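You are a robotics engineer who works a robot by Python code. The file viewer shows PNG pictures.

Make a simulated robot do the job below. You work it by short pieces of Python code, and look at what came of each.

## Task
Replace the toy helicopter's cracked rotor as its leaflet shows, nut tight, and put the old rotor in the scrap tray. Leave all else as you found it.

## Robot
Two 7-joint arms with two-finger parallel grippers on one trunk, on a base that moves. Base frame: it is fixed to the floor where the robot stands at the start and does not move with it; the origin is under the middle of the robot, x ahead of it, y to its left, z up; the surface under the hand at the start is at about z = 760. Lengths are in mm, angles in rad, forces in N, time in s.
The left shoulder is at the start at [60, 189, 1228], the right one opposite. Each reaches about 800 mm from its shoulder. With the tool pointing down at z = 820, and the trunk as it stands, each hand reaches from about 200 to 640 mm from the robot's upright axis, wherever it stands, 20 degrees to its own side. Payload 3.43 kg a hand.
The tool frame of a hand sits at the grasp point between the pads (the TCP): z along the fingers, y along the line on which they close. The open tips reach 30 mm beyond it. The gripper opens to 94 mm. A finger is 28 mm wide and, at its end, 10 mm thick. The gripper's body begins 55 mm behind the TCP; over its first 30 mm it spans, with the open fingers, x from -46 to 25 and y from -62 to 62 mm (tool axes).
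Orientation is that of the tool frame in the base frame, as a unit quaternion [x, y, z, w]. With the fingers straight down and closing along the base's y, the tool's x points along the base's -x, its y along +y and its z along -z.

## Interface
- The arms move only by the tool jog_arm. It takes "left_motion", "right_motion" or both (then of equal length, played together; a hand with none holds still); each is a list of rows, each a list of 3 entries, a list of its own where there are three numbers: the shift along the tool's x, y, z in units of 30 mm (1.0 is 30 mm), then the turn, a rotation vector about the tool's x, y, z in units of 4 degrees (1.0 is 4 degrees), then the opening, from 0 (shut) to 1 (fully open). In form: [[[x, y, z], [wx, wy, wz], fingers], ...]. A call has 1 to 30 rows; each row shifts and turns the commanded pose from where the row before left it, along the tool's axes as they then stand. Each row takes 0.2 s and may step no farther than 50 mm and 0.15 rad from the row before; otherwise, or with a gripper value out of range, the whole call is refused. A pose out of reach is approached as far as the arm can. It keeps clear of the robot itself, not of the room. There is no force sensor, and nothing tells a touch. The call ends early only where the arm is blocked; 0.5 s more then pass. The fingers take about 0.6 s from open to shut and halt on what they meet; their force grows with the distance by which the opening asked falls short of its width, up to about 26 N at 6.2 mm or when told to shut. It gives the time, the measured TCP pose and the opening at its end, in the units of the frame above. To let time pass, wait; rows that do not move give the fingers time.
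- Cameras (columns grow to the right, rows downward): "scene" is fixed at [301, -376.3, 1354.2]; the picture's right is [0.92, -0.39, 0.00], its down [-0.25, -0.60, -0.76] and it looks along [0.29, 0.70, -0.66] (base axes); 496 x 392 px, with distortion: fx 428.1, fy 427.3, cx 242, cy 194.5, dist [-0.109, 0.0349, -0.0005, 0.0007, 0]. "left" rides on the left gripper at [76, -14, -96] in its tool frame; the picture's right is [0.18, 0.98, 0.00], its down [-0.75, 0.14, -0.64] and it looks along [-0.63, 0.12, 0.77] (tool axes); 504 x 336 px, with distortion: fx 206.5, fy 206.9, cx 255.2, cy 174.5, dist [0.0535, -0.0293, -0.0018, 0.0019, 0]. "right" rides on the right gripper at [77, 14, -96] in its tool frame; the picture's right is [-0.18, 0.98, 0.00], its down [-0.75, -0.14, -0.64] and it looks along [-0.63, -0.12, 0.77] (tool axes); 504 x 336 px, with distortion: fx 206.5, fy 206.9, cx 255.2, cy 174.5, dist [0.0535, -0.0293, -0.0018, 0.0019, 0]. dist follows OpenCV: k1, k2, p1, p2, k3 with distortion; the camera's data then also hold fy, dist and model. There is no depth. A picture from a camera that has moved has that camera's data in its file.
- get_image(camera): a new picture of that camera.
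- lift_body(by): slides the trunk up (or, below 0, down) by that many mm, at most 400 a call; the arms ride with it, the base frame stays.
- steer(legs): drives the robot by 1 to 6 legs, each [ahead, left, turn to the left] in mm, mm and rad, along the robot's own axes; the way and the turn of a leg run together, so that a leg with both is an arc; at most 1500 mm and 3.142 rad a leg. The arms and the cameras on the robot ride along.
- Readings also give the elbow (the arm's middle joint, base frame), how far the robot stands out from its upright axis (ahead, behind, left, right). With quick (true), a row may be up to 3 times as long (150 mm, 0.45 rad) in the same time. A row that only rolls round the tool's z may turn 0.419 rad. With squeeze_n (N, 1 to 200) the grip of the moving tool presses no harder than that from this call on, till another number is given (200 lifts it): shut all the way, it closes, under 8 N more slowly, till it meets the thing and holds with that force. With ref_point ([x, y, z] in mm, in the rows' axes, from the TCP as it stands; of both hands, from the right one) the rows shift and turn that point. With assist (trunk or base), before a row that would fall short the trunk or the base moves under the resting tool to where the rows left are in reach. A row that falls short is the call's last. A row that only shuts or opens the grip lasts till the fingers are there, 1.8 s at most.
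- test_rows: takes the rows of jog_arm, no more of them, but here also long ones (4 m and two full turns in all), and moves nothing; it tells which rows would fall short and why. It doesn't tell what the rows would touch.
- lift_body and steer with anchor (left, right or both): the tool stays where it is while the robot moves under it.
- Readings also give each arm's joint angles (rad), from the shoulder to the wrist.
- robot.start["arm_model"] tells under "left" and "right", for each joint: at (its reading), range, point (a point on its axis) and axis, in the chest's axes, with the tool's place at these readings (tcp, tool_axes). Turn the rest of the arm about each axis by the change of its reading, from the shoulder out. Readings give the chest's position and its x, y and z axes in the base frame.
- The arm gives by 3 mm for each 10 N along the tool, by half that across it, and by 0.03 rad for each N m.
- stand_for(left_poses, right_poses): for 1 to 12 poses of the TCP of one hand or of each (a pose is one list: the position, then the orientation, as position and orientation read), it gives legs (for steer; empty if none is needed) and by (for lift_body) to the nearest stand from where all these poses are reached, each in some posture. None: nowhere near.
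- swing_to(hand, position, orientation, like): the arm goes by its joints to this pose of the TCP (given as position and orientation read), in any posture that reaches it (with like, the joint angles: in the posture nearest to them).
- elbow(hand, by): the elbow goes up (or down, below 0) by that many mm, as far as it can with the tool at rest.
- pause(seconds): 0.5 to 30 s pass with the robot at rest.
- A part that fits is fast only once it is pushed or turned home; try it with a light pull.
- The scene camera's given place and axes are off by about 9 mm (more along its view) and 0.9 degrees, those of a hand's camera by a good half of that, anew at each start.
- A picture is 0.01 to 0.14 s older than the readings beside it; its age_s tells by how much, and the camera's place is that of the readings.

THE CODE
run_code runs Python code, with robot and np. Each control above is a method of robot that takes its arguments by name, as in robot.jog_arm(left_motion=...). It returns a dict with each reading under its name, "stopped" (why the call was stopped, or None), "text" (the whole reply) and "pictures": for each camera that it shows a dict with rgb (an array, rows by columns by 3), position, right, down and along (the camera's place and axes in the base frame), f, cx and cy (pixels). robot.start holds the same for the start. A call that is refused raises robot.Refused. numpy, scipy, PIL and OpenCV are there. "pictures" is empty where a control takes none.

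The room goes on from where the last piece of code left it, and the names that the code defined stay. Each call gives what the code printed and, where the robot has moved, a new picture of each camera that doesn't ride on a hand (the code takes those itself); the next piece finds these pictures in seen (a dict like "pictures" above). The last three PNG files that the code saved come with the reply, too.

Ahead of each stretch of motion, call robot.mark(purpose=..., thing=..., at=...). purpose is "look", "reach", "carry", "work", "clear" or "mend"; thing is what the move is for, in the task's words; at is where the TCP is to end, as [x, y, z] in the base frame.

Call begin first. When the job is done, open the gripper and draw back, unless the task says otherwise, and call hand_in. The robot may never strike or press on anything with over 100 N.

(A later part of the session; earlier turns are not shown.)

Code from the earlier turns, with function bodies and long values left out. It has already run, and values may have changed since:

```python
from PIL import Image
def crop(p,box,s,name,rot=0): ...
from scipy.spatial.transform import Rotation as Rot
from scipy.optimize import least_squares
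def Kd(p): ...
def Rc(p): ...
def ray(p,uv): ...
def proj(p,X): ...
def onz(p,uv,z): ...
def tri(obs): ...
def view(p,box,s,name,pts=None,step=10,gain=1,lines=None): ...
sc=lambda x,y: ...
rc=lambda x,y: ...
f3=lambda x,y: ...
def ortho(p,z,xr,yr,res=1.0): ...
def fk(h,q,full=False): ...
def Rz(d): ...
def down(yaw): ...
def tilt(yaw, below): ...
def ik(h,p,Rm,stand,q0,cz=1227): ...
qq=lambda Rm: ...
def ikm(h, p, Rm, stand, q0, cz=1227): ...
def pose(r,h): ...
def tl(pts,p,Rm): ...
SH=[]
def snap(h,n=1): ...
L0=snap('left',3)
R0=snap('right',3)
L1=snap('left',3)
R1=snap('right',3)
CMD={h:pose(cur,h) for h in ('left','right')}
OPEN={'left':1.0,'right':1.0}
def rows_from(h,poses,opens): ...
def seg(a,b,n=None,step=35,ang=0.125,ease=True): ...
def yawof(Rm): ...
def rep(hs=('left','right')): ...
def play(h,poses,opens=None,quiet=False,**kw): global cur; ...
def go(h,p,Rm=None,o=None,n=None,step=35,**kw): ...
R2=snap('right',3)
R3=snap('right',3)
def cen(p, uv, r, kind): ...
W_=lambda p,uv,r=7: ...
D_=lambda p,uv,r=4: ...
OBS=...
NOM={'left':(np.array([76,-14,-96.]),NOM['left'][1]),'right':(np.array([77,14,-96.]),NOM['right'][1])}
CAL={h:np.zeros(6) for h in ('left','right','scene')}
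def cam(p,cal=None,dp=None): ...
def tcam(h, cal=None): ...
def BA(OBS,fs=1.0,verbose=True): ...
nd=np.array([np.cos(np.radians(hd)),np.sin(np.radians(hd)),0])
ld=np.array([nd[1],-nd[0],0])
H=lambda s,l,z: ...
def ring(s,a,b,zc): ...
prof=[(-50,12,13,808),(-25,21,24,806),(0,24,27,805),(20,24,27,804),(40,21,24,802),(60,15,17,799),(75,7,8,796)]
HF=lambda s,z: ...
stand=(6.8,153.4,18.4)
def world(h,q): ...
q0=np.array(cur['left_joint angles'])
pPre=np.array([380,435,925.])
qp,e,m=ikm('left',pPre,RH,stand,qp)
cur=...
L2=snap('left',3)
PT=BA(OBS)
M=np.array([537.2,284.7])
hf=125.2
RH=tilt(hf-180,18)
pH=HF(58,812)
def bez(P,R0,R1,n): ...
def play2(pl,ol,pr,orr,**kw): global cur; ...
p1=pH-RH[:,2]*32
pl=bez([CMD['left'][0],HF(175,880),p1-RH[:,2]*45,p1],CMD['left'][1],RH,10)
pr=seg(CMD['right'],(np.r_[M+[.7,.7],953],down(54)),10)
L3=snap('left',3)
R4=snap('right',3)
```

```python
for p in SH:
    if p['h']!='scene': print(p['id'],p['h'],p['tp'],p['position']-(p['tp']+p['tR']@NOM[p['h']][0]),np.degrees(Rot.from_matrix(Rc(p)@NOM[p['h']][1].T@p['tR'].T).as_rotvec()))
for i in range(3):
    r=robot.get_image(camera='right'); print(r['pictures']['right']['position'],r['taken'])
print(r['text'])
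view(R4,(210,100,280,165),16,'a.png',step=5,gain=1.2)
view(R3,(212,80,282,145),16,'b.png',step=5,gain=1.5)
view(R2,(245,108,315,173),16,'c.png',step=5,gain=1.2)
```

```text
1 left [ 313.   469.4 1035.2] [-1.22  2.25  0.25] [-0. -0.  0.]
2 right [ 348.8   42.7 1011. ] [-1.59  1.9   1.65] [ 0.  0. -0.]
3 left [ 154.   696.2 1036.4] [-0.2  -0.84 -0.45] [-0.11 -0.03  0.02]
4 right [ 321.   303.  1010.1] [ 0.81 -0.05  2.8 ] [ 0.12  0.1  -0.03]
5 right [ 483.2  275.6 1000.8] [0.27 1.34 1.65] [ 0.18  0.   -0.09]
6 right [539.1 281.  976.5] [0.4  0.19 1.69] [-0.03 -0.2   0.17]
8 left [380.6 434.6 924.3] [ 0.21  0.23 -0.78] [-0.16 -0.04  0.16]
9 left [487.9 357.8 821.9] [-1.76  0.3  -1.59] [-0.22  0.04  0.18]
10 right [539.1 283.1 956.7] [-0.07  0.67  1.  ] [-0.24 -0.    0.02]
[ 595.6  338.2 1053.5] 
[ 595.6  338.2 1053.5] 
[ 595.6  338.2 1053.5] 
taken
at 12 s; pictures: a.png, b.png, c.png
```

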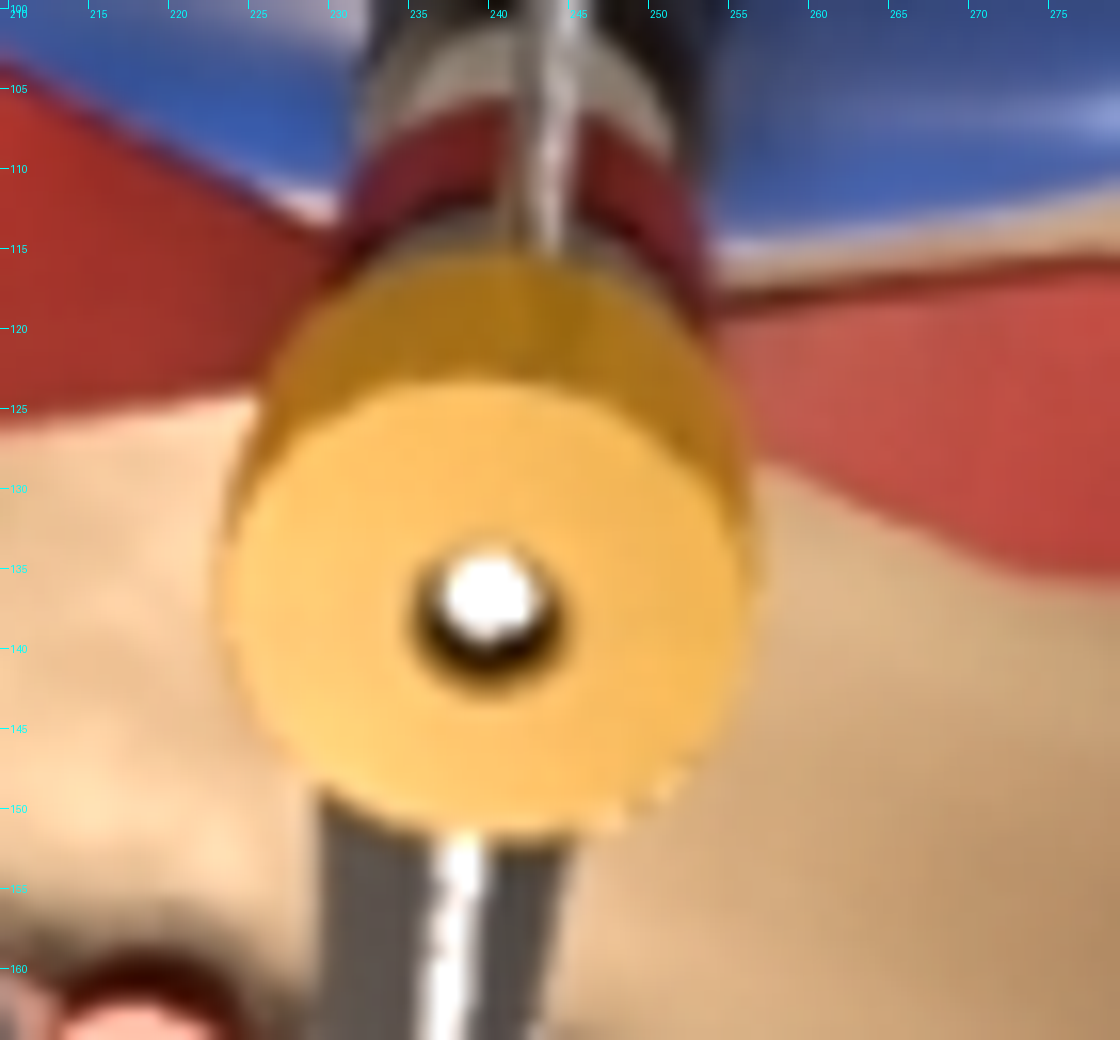

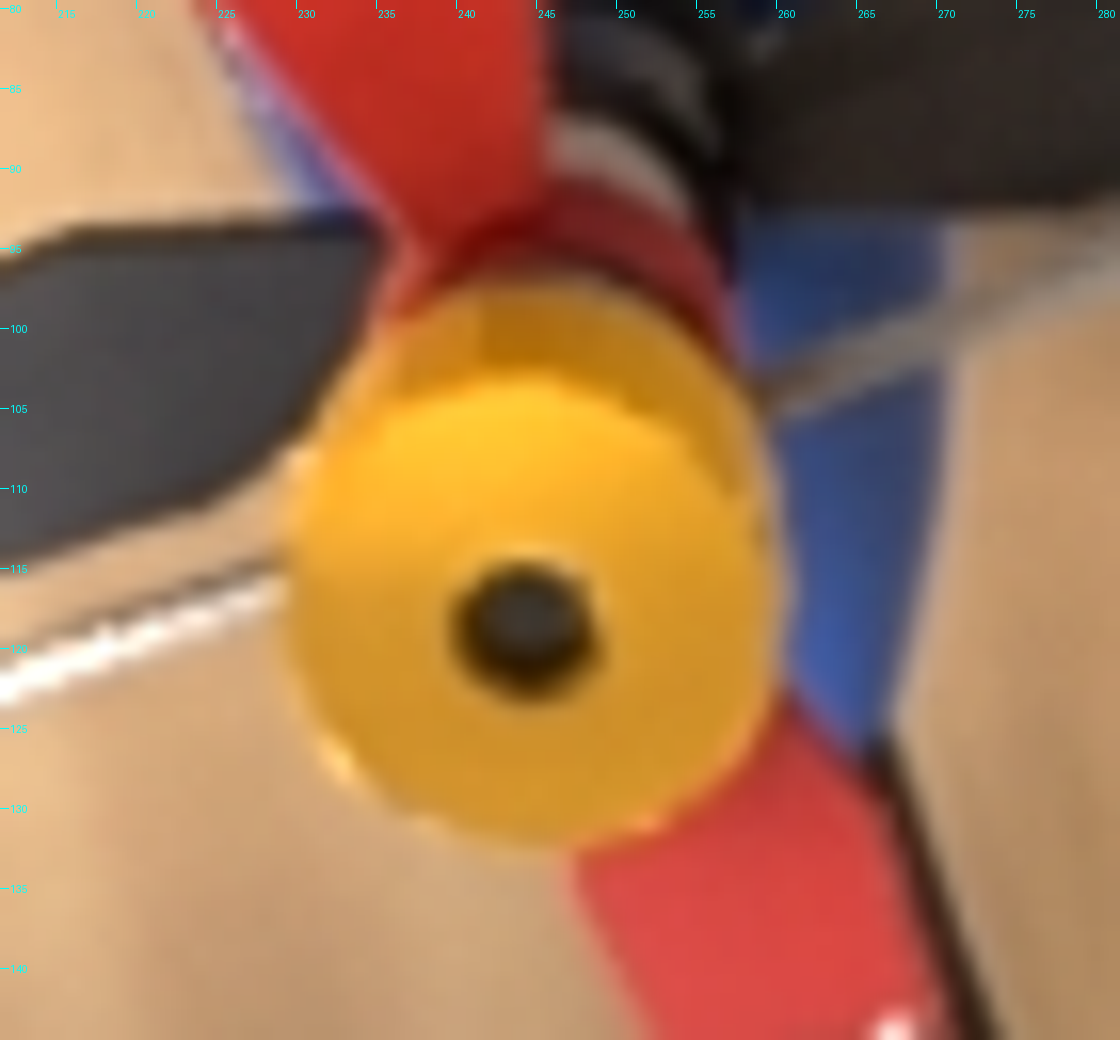

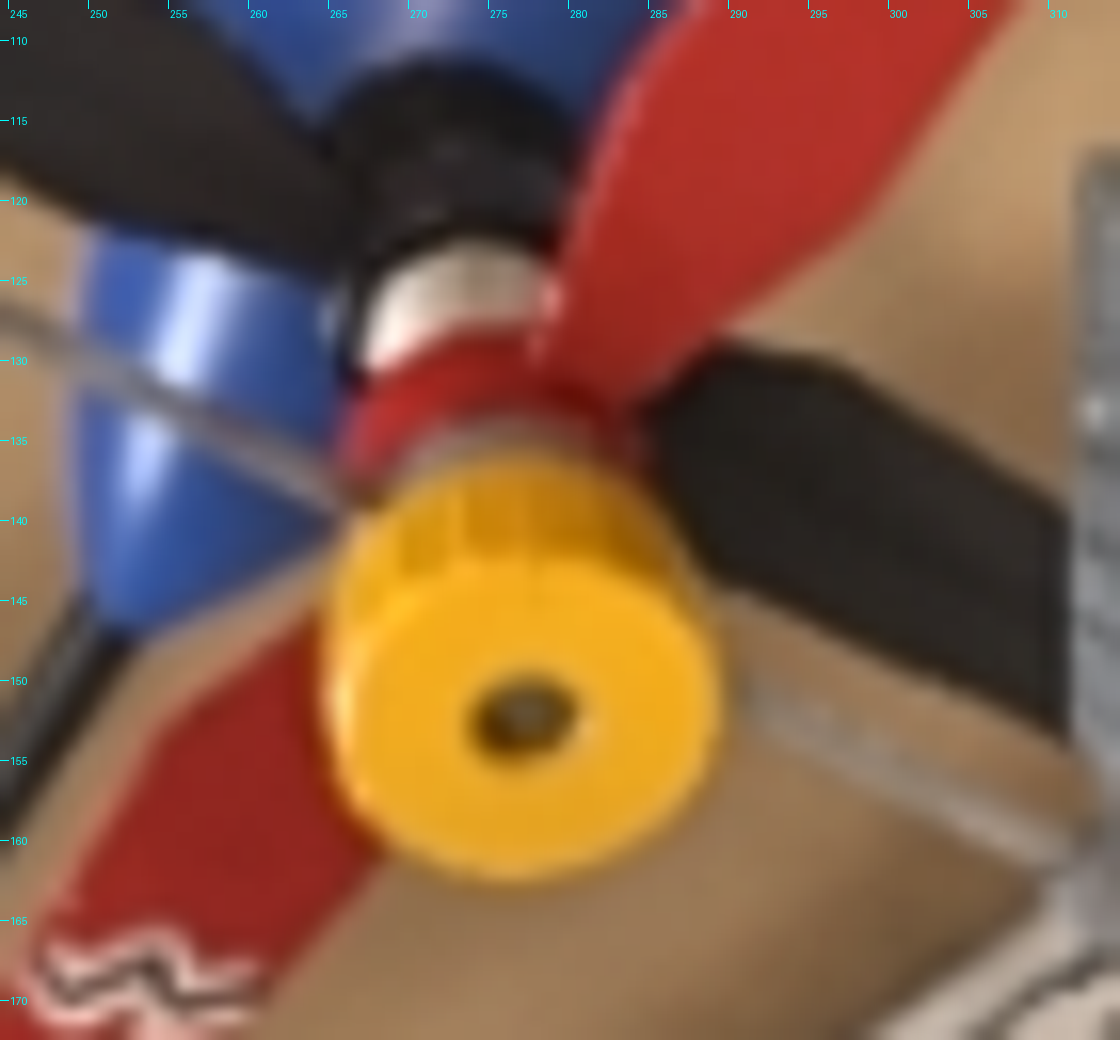

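```python
MD={'right':np.array([0,-.8,-1.7]),'left':np.zeros(3)}
def fuse(p):
    if p['h']=='scene' or p.get('fused'): return p
    tR=Rc(p)@NOM[p['h']][1].T
    t2=p['position']-tR@(NOM[p['h']][0]+np.array([0,0,-1.7 if p['h']=='right' else 0.5]))
    p['tp_read']=p['tp']; p['tp']=(p['tp']+t2)/2; p['fused']=True; return p
for p in SH: fuse(p)
_snap=snap
def snap(h,n=3): return fuse(_snap(h,n))
OBS['nut'].append((R4,(240,138.0))); OBS['ballN'].append((R4,f3(706,533))); OBS['ballF'].append((R4,f3(753,138)))
OBS['redN'].append(W_(R4,f3(405,315),11)); OBS['redT'].append(W_(R4,f3(1016,406),8)); OBS['sp'].append(D_(R4,f3(657,502),2.5))
OBS['spB'].append(W_(R4,f3(502,453),5)); OBS['spA'].append(W_(R4,f3(795,540),4)); OBS['scr2'].append((R4,f3(370,211))); OBS['skf2'].append((R4,f3(592,109)))
OBS['redN'].append((L3,f3(834,153))); OBS['sp'].append(D_(L3,f3(1173,503),5)); OBS['skf'].append((L3,f3(846,543))); OBS['skf2'].append((L3,f3(597,511))); OBS['leafc'].append((L3,f3(68,449)))
OBS['skf2']=[o for o in OBS['skf2'] if o[0]['id'] not in (1,3)]
OBS['st1']=[o for o in OBS['st1'] if o[0]['id']!=8]
PT=BA(OBS)
for n in ('nut','st1','st2','skf','skf2','redN','redT','blkN','blkF'): d=PT[n]-H(0,0,0); print(n,round(d@nd,1),round(d@ld,1),round(d[2],1))
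def tpose(p):
    d=p.get('dp',np.zeros(6)); return p['tp']+d[:3],Rot.from_rotvec(d[3:]).as_matrix()@Rc(p)@NOM[p['h']][1].T
for p in (R2,R3,R4,L2,L3):
    a,b=tpose(p); print(p['id'],a,'nut in tool',b.T@(PT['nut']-a),b[:,2])
def circ(c,r,z,n=48): return np.array([[c[0]+r*np.cos(t),c[1]+r*np.sin(t),z] for t in np.linspace(0,2*np.pi,n)])
N=PT['nut']; stack=[(13,N[2]),(13,N[2]-14),(10,N[2]-24),(11.5,N[2]-24),(11.5,N[2]-34)]
ims=[]
for p,box in ((R4,(205,90,275,160)),(R0,(405,160,475,230)),(L2,(190,0,260,70)),(R1,(190,175,260,245))):
    view(p,box,11,'a.png',lines=[proj(cam(p),circ(N,r,z)) for r,z in stack],gain=1.3); ims.append(np.array(Image.open('a.png')))
Image.fromarray(np.vstack([np.hstack(ims[:2]),np.hstack(ims[2:])])).save('a.png')
```

```text
nut [536.42 285.2  913.22] [0.08 0.43 0.29 0.31 0.1  0.09]
ballN [490.1  252.55 894.82] [0.42 0.2  0.44 0.29 0.4  0.68]
ballF [583.26 318.18 895.14] [0.23 0.48 0.75 0.31 0.39]
blkN [465.32 235.52 855.25] [0.94 0.25 0.13 0.29 0.19 0.16 0.01]
blkF [607.76 335.15 855.86] [0.3  0.46 0.48]
redN [487.13 357.03 884.93] [0.3  0.21 0.18 1.38 0.36 0.11]
redT [585.91 213.77 885.85] [0.73 0.51 1.13 0.41]
sp [397.37 224.27 769.52] [0.27 0.15 0.13 0.04 0.22 0.18 0.21 0.21 0.18]
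spA [430.69 143.88 765.09] [0.1  0.12 0.12 0.02 0.07 0.12]
spB [364.29 304.75 765.18] [0.51 0.09 0.24 0.06 0.35 0.31 0.27]
scr1 [438.95 401.36 771.26] [0.32 0.22 0.02 0.37 0.72]
scr2 [587.26 464.85 780.71] [  4.62   0.45   3.34   0.69   3.71 187.06]
j5 [371.63 662.32 800.87] [0.11 0.12 0.21]
j4 [358.77 691.55 801.69] [0.02 0.07 0.11]
j1 [321.87 779.96 801.16] [0.11 0.14]
st1 [490.69 288.08 761.37] [0.49 0.74 0.37 0.44]
st2 [520.86 248.44 760.89] [0.31 0.46 0.08]
skf [471.88 314.69 767.16] [0.31 0.39 0.21 0.09 0.17 0.35]
leafc [639.17 433.39 762.53] [0.88 0.47 0.23 0.39 0.1 ]
skf2 [531.86 355.94 765.7 ] [0.56 0.18 0.33]
right [ 0.45 -1.51  0.99  0.05 -0.27 -0.39 -0.2  -0.09]
left [ 0.45 -1.33  0.73  0.43 -0.13 -1.96 -1.31 -0.37]
left [-3.64  4.26  1.49] [-0.49  0.26 -0.18]
right [-0.02  7.68  0.44] [-0.18 -0.22 -0.28]
scene [-0.83 11.45 -7.24] [ 0.49  1.19 -0.42]
1 [ 0.12 -0.11  0.23] [-0.04  0.03 -0.01]
2 [ 0.2   0.35 -0.4 ] [ 0.07 -0.06  0.13]
3 [ 0.01  0.03 -0.16] [-0.02  0.01  0.09]
4 [ 0.22 -0.2   0.24] [-0.05 -0.04  0.01]
5 [ 0.2  -0.44  0.42] [-0.03  0.09  0.26]
6 [-0.43 -0.41  0.18] [-0.03  0.02 -0.12]
8 [-0.58  0.38 -0.28] [-0.03  0.09 -0.08]
9 [-0.37  0.32 -0.41] [ 0.08 -0.12 -0.03]
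10 [0.61 0.   0.22] [-0.03 -0.05 -0.28]
nut 0.9 -0.3 913.2
st1 29.9 -35.8 761.4
st2 -19.9 -34.4 760.9
skf 62.5 -35.5 767.2
skf2 61.0 37.2 765.7
redN 88.0 1.5 884.9
redT -86.0 -1.8 885.8
blkN 2.0 -87.1 855.3
blkF -0.2 86.7 855.9
5 [ 483.51  275.93 1001.13] nut in tool [-48.97  22.43  87.83] [-0.  0. -1.]
6 [539.14 280.68 976.73] nut in tool [ 5.38 -0.26 63.5 ] [-0. -0. -1.]
10 [539.68 283.22 956.68] nut in tool [-0.07 -3.99 43.45] [-0.   -0.01 -1.  ]
8 [380.1  435.18 923.81] nut in tool [ 55.53 -37.72 206.24] [ 0.56 -0.77 -0.31]
9 [486.58 358.31 820.89] nut in tool [115.01   1.18  55.89] [ 0.55 -0.78 -0.31]
at 12 s; pictures: a.png
```

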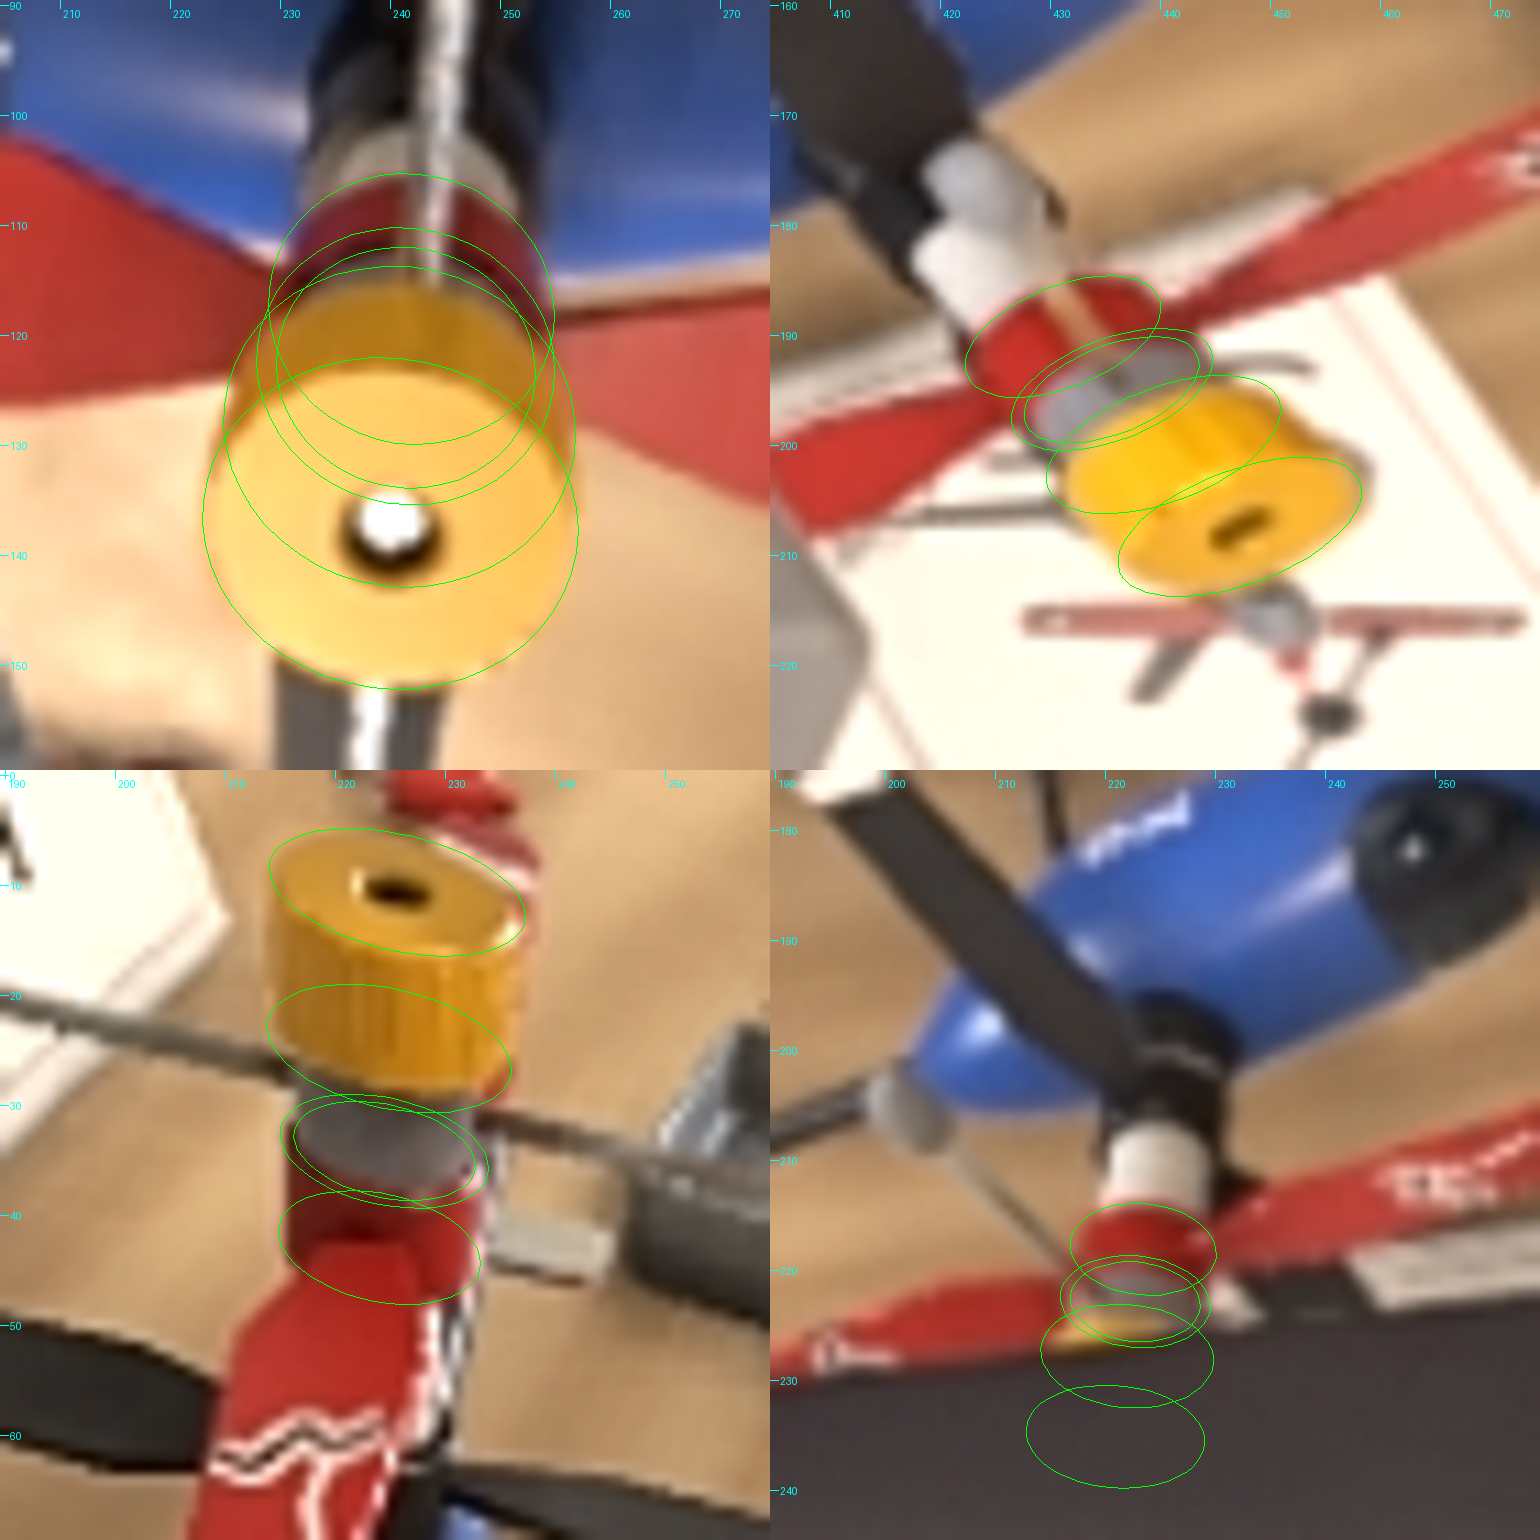

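```python
OBS['scr2']=[o for o in OBS['scr2'] if o[0]['id']!=10]; OBS['scr1'].append((R4,f3(370,211)))
PT=BA(OBS,verbose=False); print(CAL['right'][:3],np.degrees(CAL['right'][3:]),PT['nut'],PT['sp'])
a,b=tpose(R4); dR=PT['nut']-a; print(b.T@dR)
aL,bL=tpose(L3); print(bL.T@(PT['nut']-aL))
pl=seg(CMD['left'],(CMD['left'][0]+RH@np.array([0,0.5,30.5]),RH),4)
pr=seg(CMD['right'],(CMD['right'][0]+np.r_[dR[:2],-14],CMD['right'][1]),4)
robot.mark(purpose='reach',thing='toy helicopter',at=[float(v) for v in pl[-1][0]])
play2(pl,0.68,pr,0.5)
play('left',[CMD['left']]*4,[0.62,0.56,0.5,0.0])
L4=snap('left'); R5=snap('right')
view(L4,(0,0,504,336),3,'a.png',step=20)
view(R5,(80,20,400,230),5,'b.png',step=20,pts=proj(cam(R5),[PT[k] for k in PT]))
```

```text
[0.06 8.15 0.96] [-0.02 -0.32 -0.29] [536.67 285.15 913.19] [397.78 223.93 769.78]
[ 0.08 -3.72 43.18]
[114.92   0.94  55.79]
left t 13.6 p [501.1 332.3 812.1] yaw 306.0 err [-1.44 -0.67 -0.36] rot [-0.16  0.12  0.2 ] w 64.4 q [ 0.03  1.54  0.81  0.27 -1.5  -1.17 -2.6 ] 
right t 13.6 p [533.5 286.5 940.2] yaw 54.1 err [-1.41 -0.87  1.2 ] rot [0.05 0.15 0.1 ] w 46.8 q [-0.3   1.13  0.01  1.29  0.    0.71  2.82] 
left t 15.3 p [501.6 332.5 812. ] yaw 305.2 err [-0.94 -0.47 -0.46] rot [0.16 0.06 0.12] w 49.5 q [ 0.03  1.55  0.81  0.27 -1.5  -1.17 -2.6 ]
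at 15 s; pictures: scene, a.png, b.png
```

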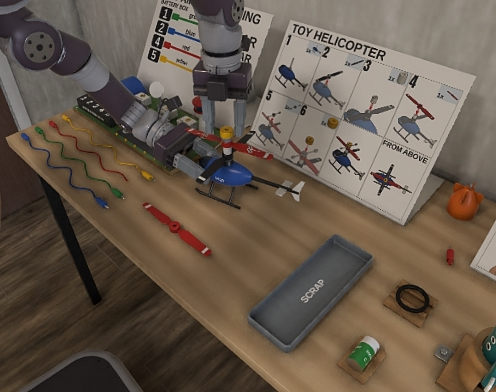

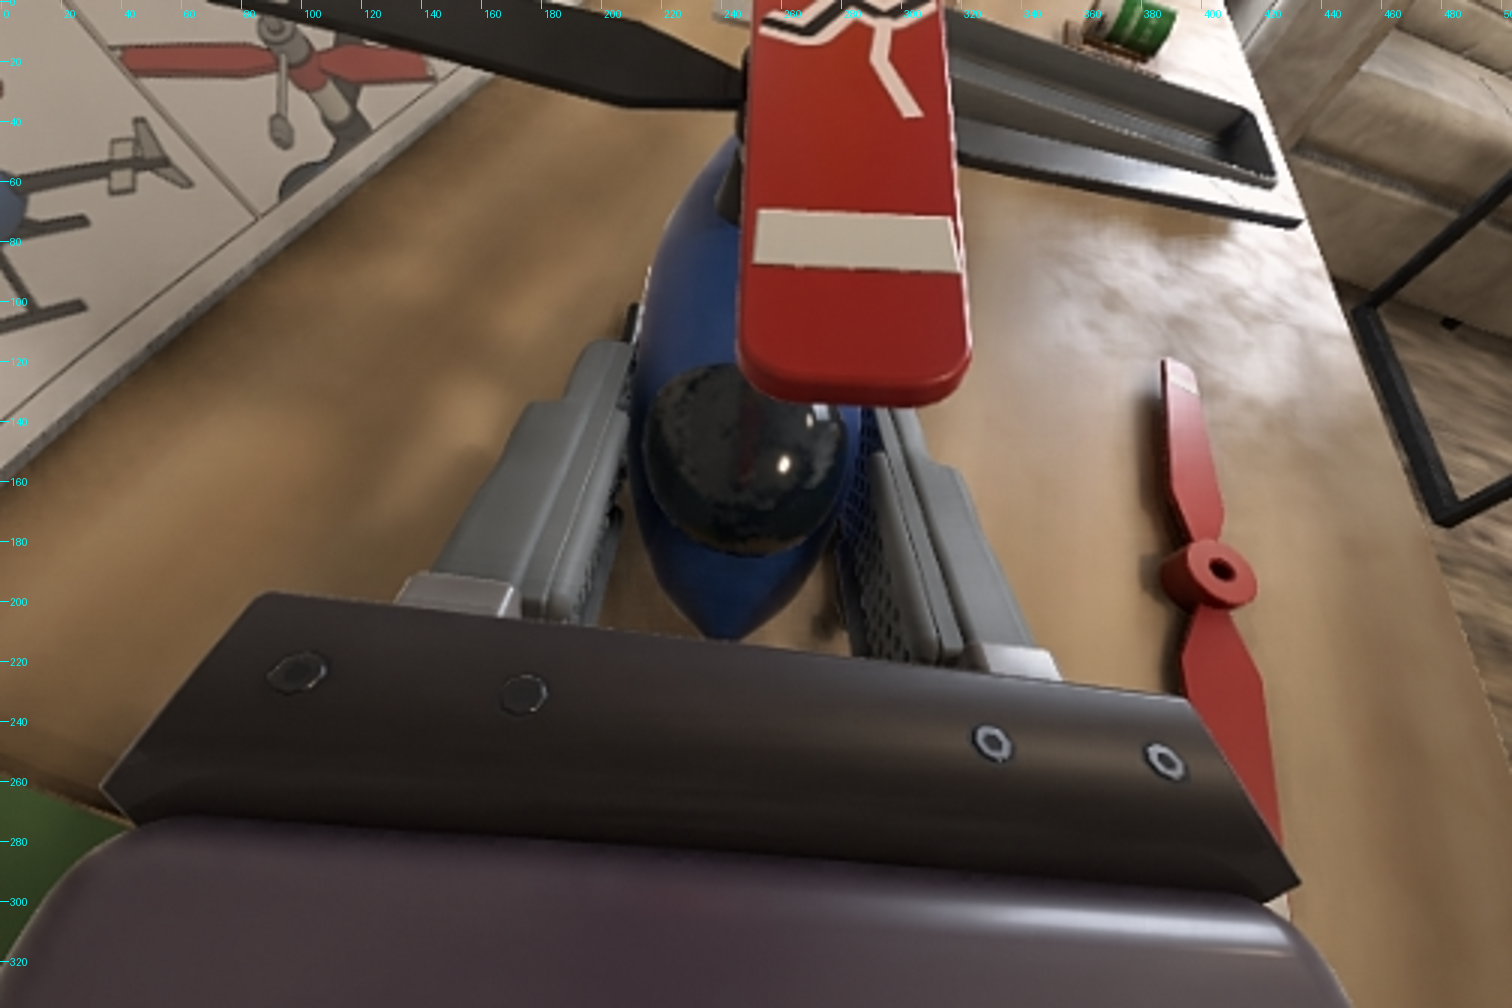

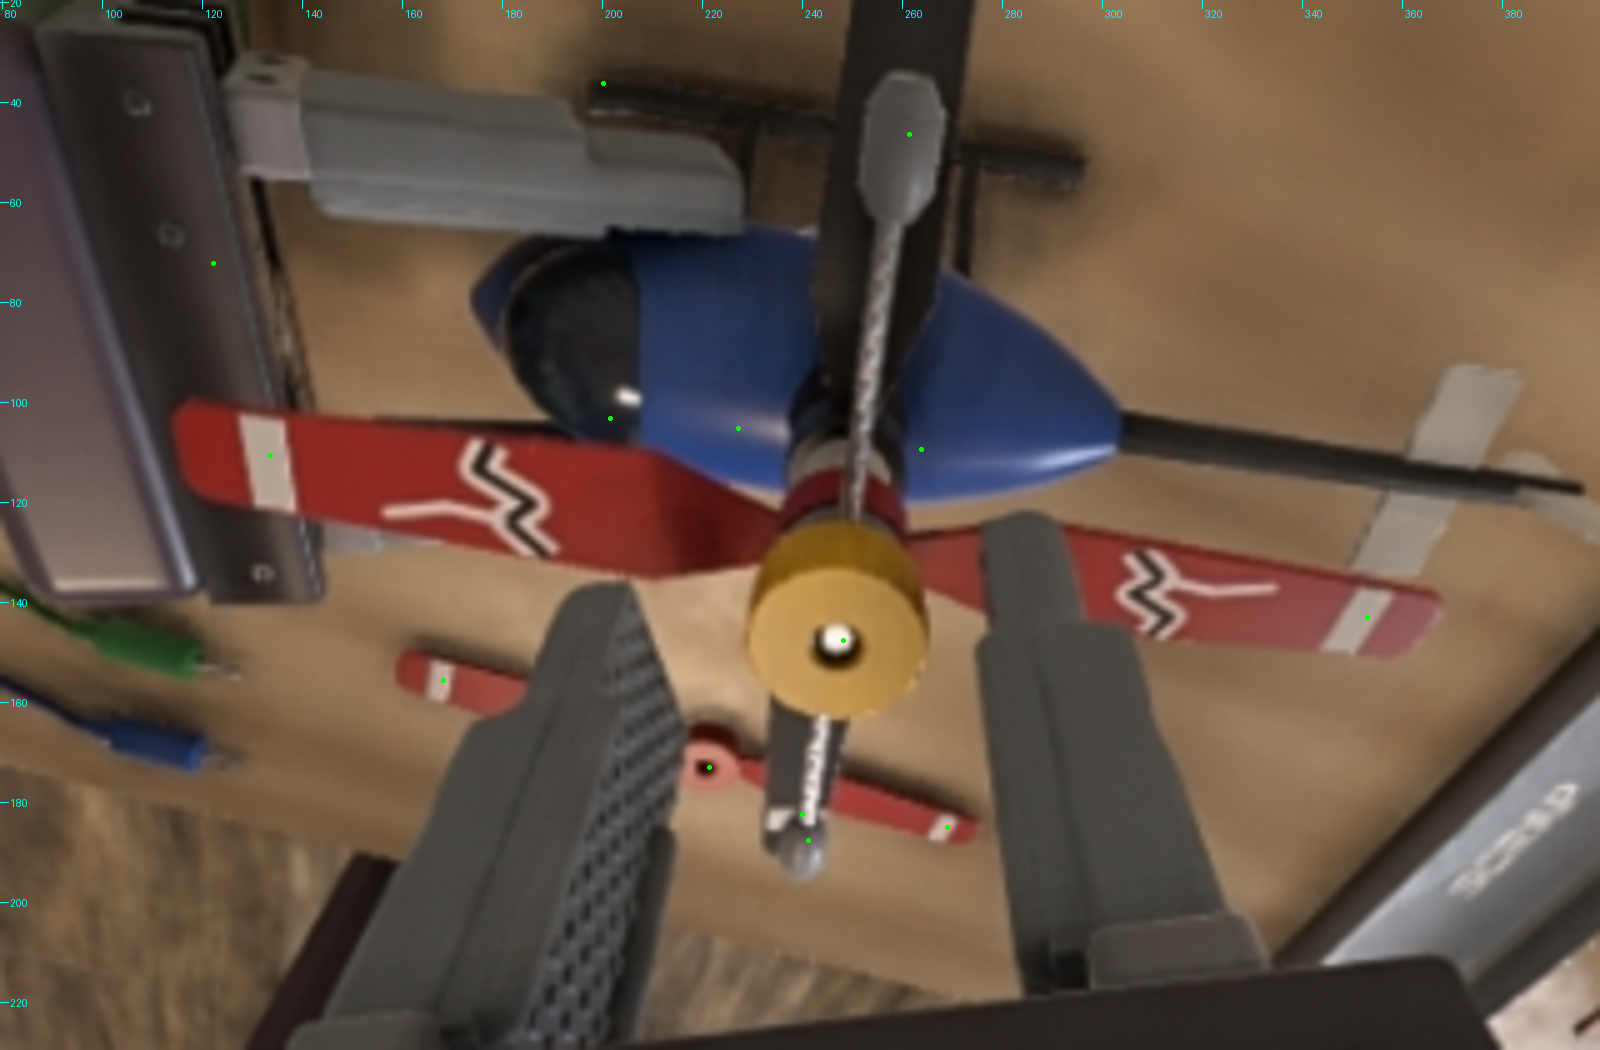

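```python
f5=lambda x,y:(80+x/5-.5,20+y/5-.5)
def refine(p,obs,sig=(.5,.0015)):
    def f(d):
        c=cam(p,None,d); return np.r_[((proj(c,[o[0] for o in obs])-np.array([o[1] for o in obs]))/.35).ravel(),d[:3]/sig[0],d[3:]/sig[1]]
    s=least_squares(f,np.zeros(6),loss='soft_l1',f_scale=2); p['dp']=s.x; print('refine',s.x[:3],np.degrees(s.x[3:]),(s.fun[:-6]*.35))
refine(R5,[(PT['sp'],cen(R5,f5(706,768),2.5,'d')),(PT['spB'],cen(R5,f5(440,680),5,'w')),(PT['spA'],cen(R5,f5(942,829),4,'w'))])
a,b=tpose(R5); print(a)
for nm,uv in (('nut',f5(836,646)),('redN',cen(R5,f5(267,463),12,'w')),('redT',cen(R5,f5(1356,621),9,'w')),('ballF',f5(902,148)),('ballN',f5(802,851))):
    X=onz(cam(R5),uv,PT[nm][2]); print(nm,X-PT[nm],b.T@(X-a))
T=tcam('right'); w=R5['w']/2
view(R5,(195,110,290,180),14,'a.png',step=5,gain=1.4,pts=proj(T,[[x,y,30] for x in (-14,14) for y in (-w,w)]+[[0,0,z] for z in (20,25,30)]),lines=[proj(cam(R5),circ(onz(cam(R5),f5(836,646),913.2),r,913.2)) for r in (3.5,12.7)])
```

```text
refine [ 0.63 -0.33 -0.16] [-0.03 -0.06  0.05] [ 0.15 -0.17  0.01 -0.04  0.4   0.02]
[534.26 285.96 939.66]
nut [-0.64 -0.14  0.  ] [ 0.3   1.99 26.46]
redN [-0.59 -0.74  0.  ] [ 28.83 -79.53  54.52]
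redT [-0.73  0.2   0.  ] [-28.31  83.61  54.26]
ballF [-0.89 -0.58  0.  ] [53.88 20.42 44.34]
ballN [-2.03 -1.28  0.  ] [-55.05 -16.81  44.91]
at 15 s; pictures: a.png
```

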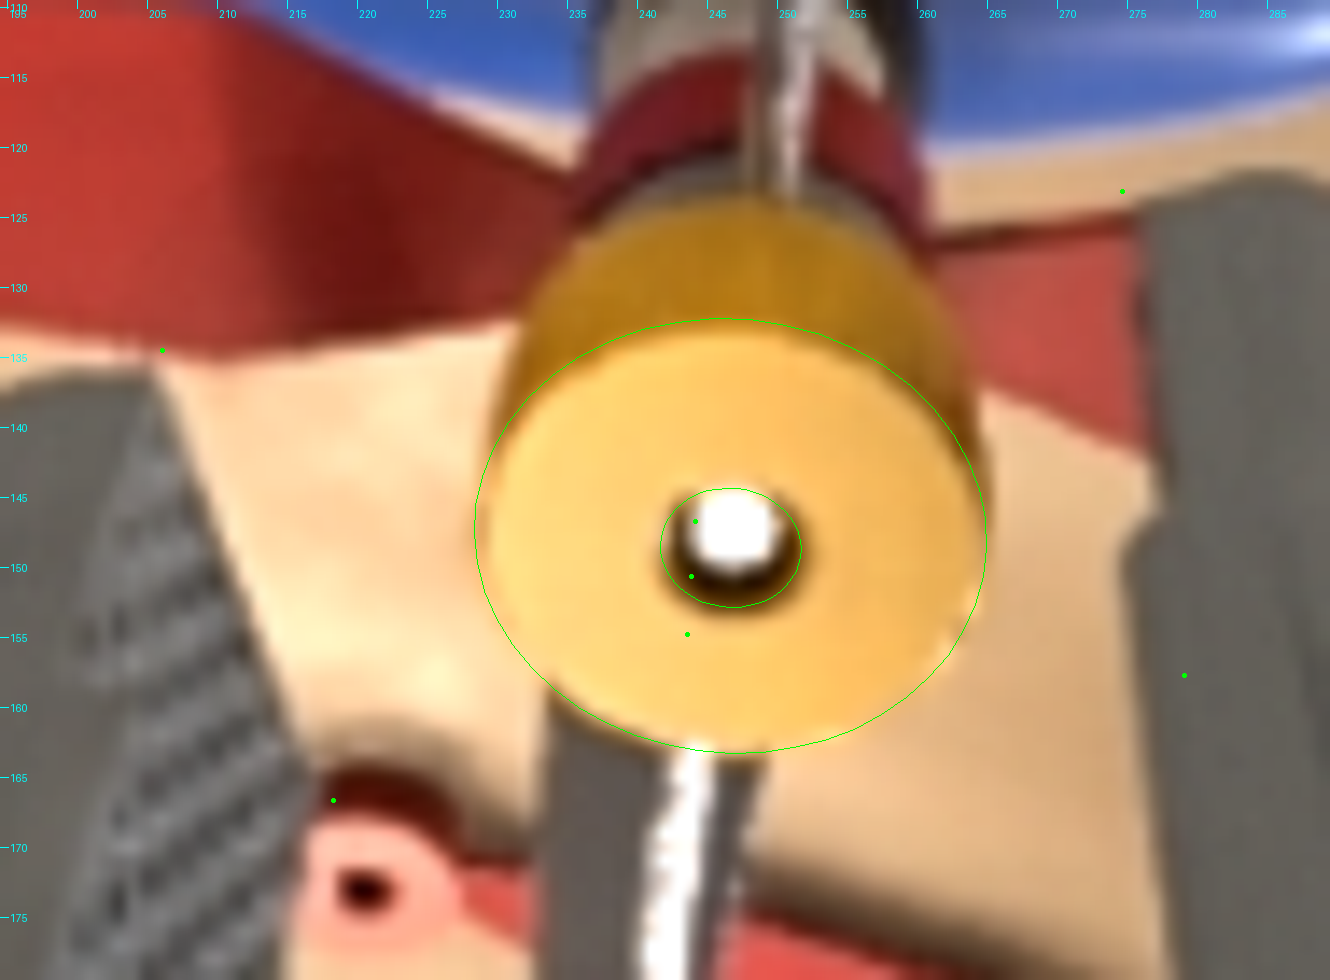

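```python
def rel(h,d,yaw=0,**kw):
    p,Rm=CMD[h]; return go(h,p+Rm@np.array(d,float),Rz(yaw)@Rm,**kw)
robot.mark(purpose='reach',thing='nut',at=[536.0,285.0,932.0])
p,Rm=CMD['right']; tgt=(p+Rm@np.array([0.1,1.8,7.3]),Rm)
play('right',seg(CMD['right'],tgt,2)+[tgt]*2,[0.44,0.38,0.3,0.0])
R6=snap('right')
def nutview(p,name='a.png',box=(195,105,295,185),s=13,zs=(15,20,25,30),gain=1.4,lines=None):
    view(p,box,s,name,step=5,gain=gain,pts=proj(tcam('right'),[[0,0,z] for z in zs]),lines=lines)
nutview(R6); print(R6['tp']); rep(['left'])
```

```text
right t 16.6 p [536.1 285.  932.5] yaw 54.1 err [-0.33 -1.39  0.8 ] rot [-0.21  0.41  0.1 ] w 24.7 q [-0.3   1.15  0.01  1.27  0.    0.71  2.81] 
[536.   284.96 932.17]
left t 16.6 p [502.4 331.9 811.6] yaw 305.2 err [-0.14 -1.07 -0.86] rot [0.16 0.06 0.12] w 49.5 q [ 0.03  1.55  0.81  0.27 -1.5  -1.17 -2.6 ]
at 17 s; pictures: scene, a.png
```

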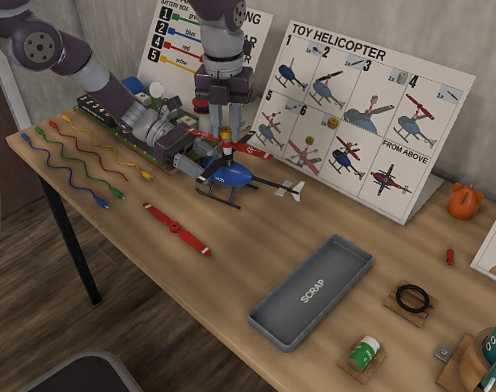

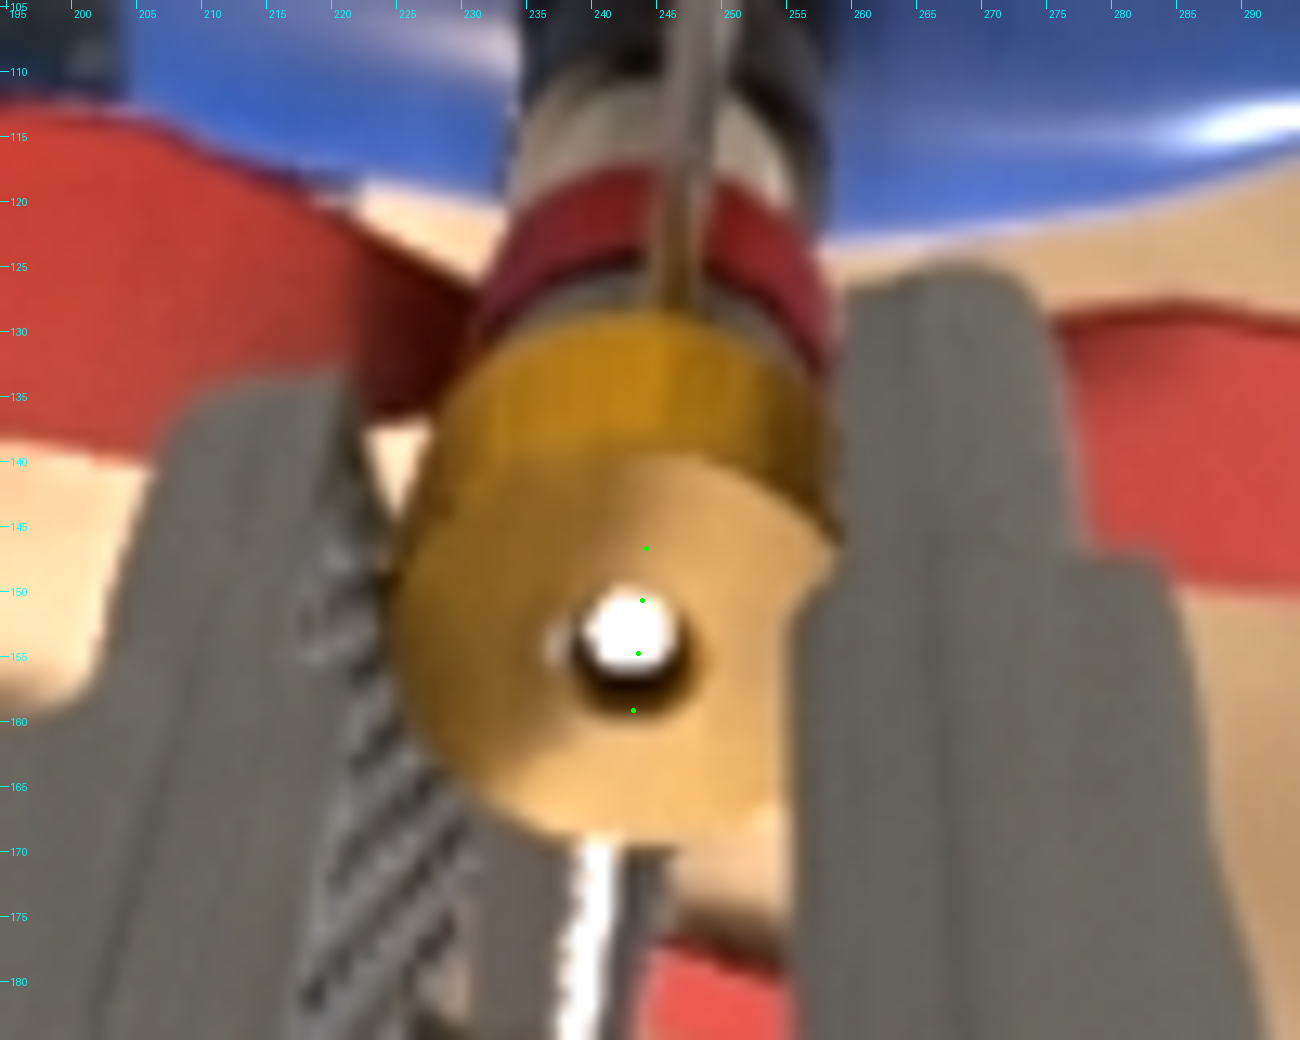

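```python
def roll(h,degs,dz=0,o=None,**kw):
    p,Rm=CMD[h]; c=np.cumsum(degs); 
    return play(h,[(p+np.array([0,0,dz*a/c[-1]]),Rz(a)@Rm) for a in c],o,**kw)
robot.mark(purpose='work',thing='nut',at=[536.0,285.0,932.5])
roll('right',[4,6,8,8,8,8,8,8,8,5],dz=0.4)
R7=snap('right'); L5=snap('left'); nutview(R7); print(R7['tp']); rep(['left'])
view(R7,(0,0,504,336),3,'b.png',step=20)
Image.fromarray(np.hstack([L4['rgb'],L5['rgb'],np.clip(np.abs(L4['rgb'].astype(int)-L5['rgb'])*3,0,255).astype(np.uint8)])).save('c.png')
```

```text
right t 19.0 p [535.6 283.3 932.6] yaw 125.2 err [-0.83 -3.09  0.5 ] rot [-0.15 -0.05  0.23] w 24.7 q [-0.3   1.13  0.04  1.27 -0.    0.69  1.58] 
[535.64 284.34 932.25]
left t 19.0 p [502.1 331.7 811.7] yaw 303.6 err [-0.44 -1.27 -0.76] rot [ 0.27 -0.33 -0.31] w 49.5 q [ 0.03  1.55  0.81  0.27 -1.5  -1.17 -2.61]
at 19 s; pictures: scene, a.png, b.png, c.png
```

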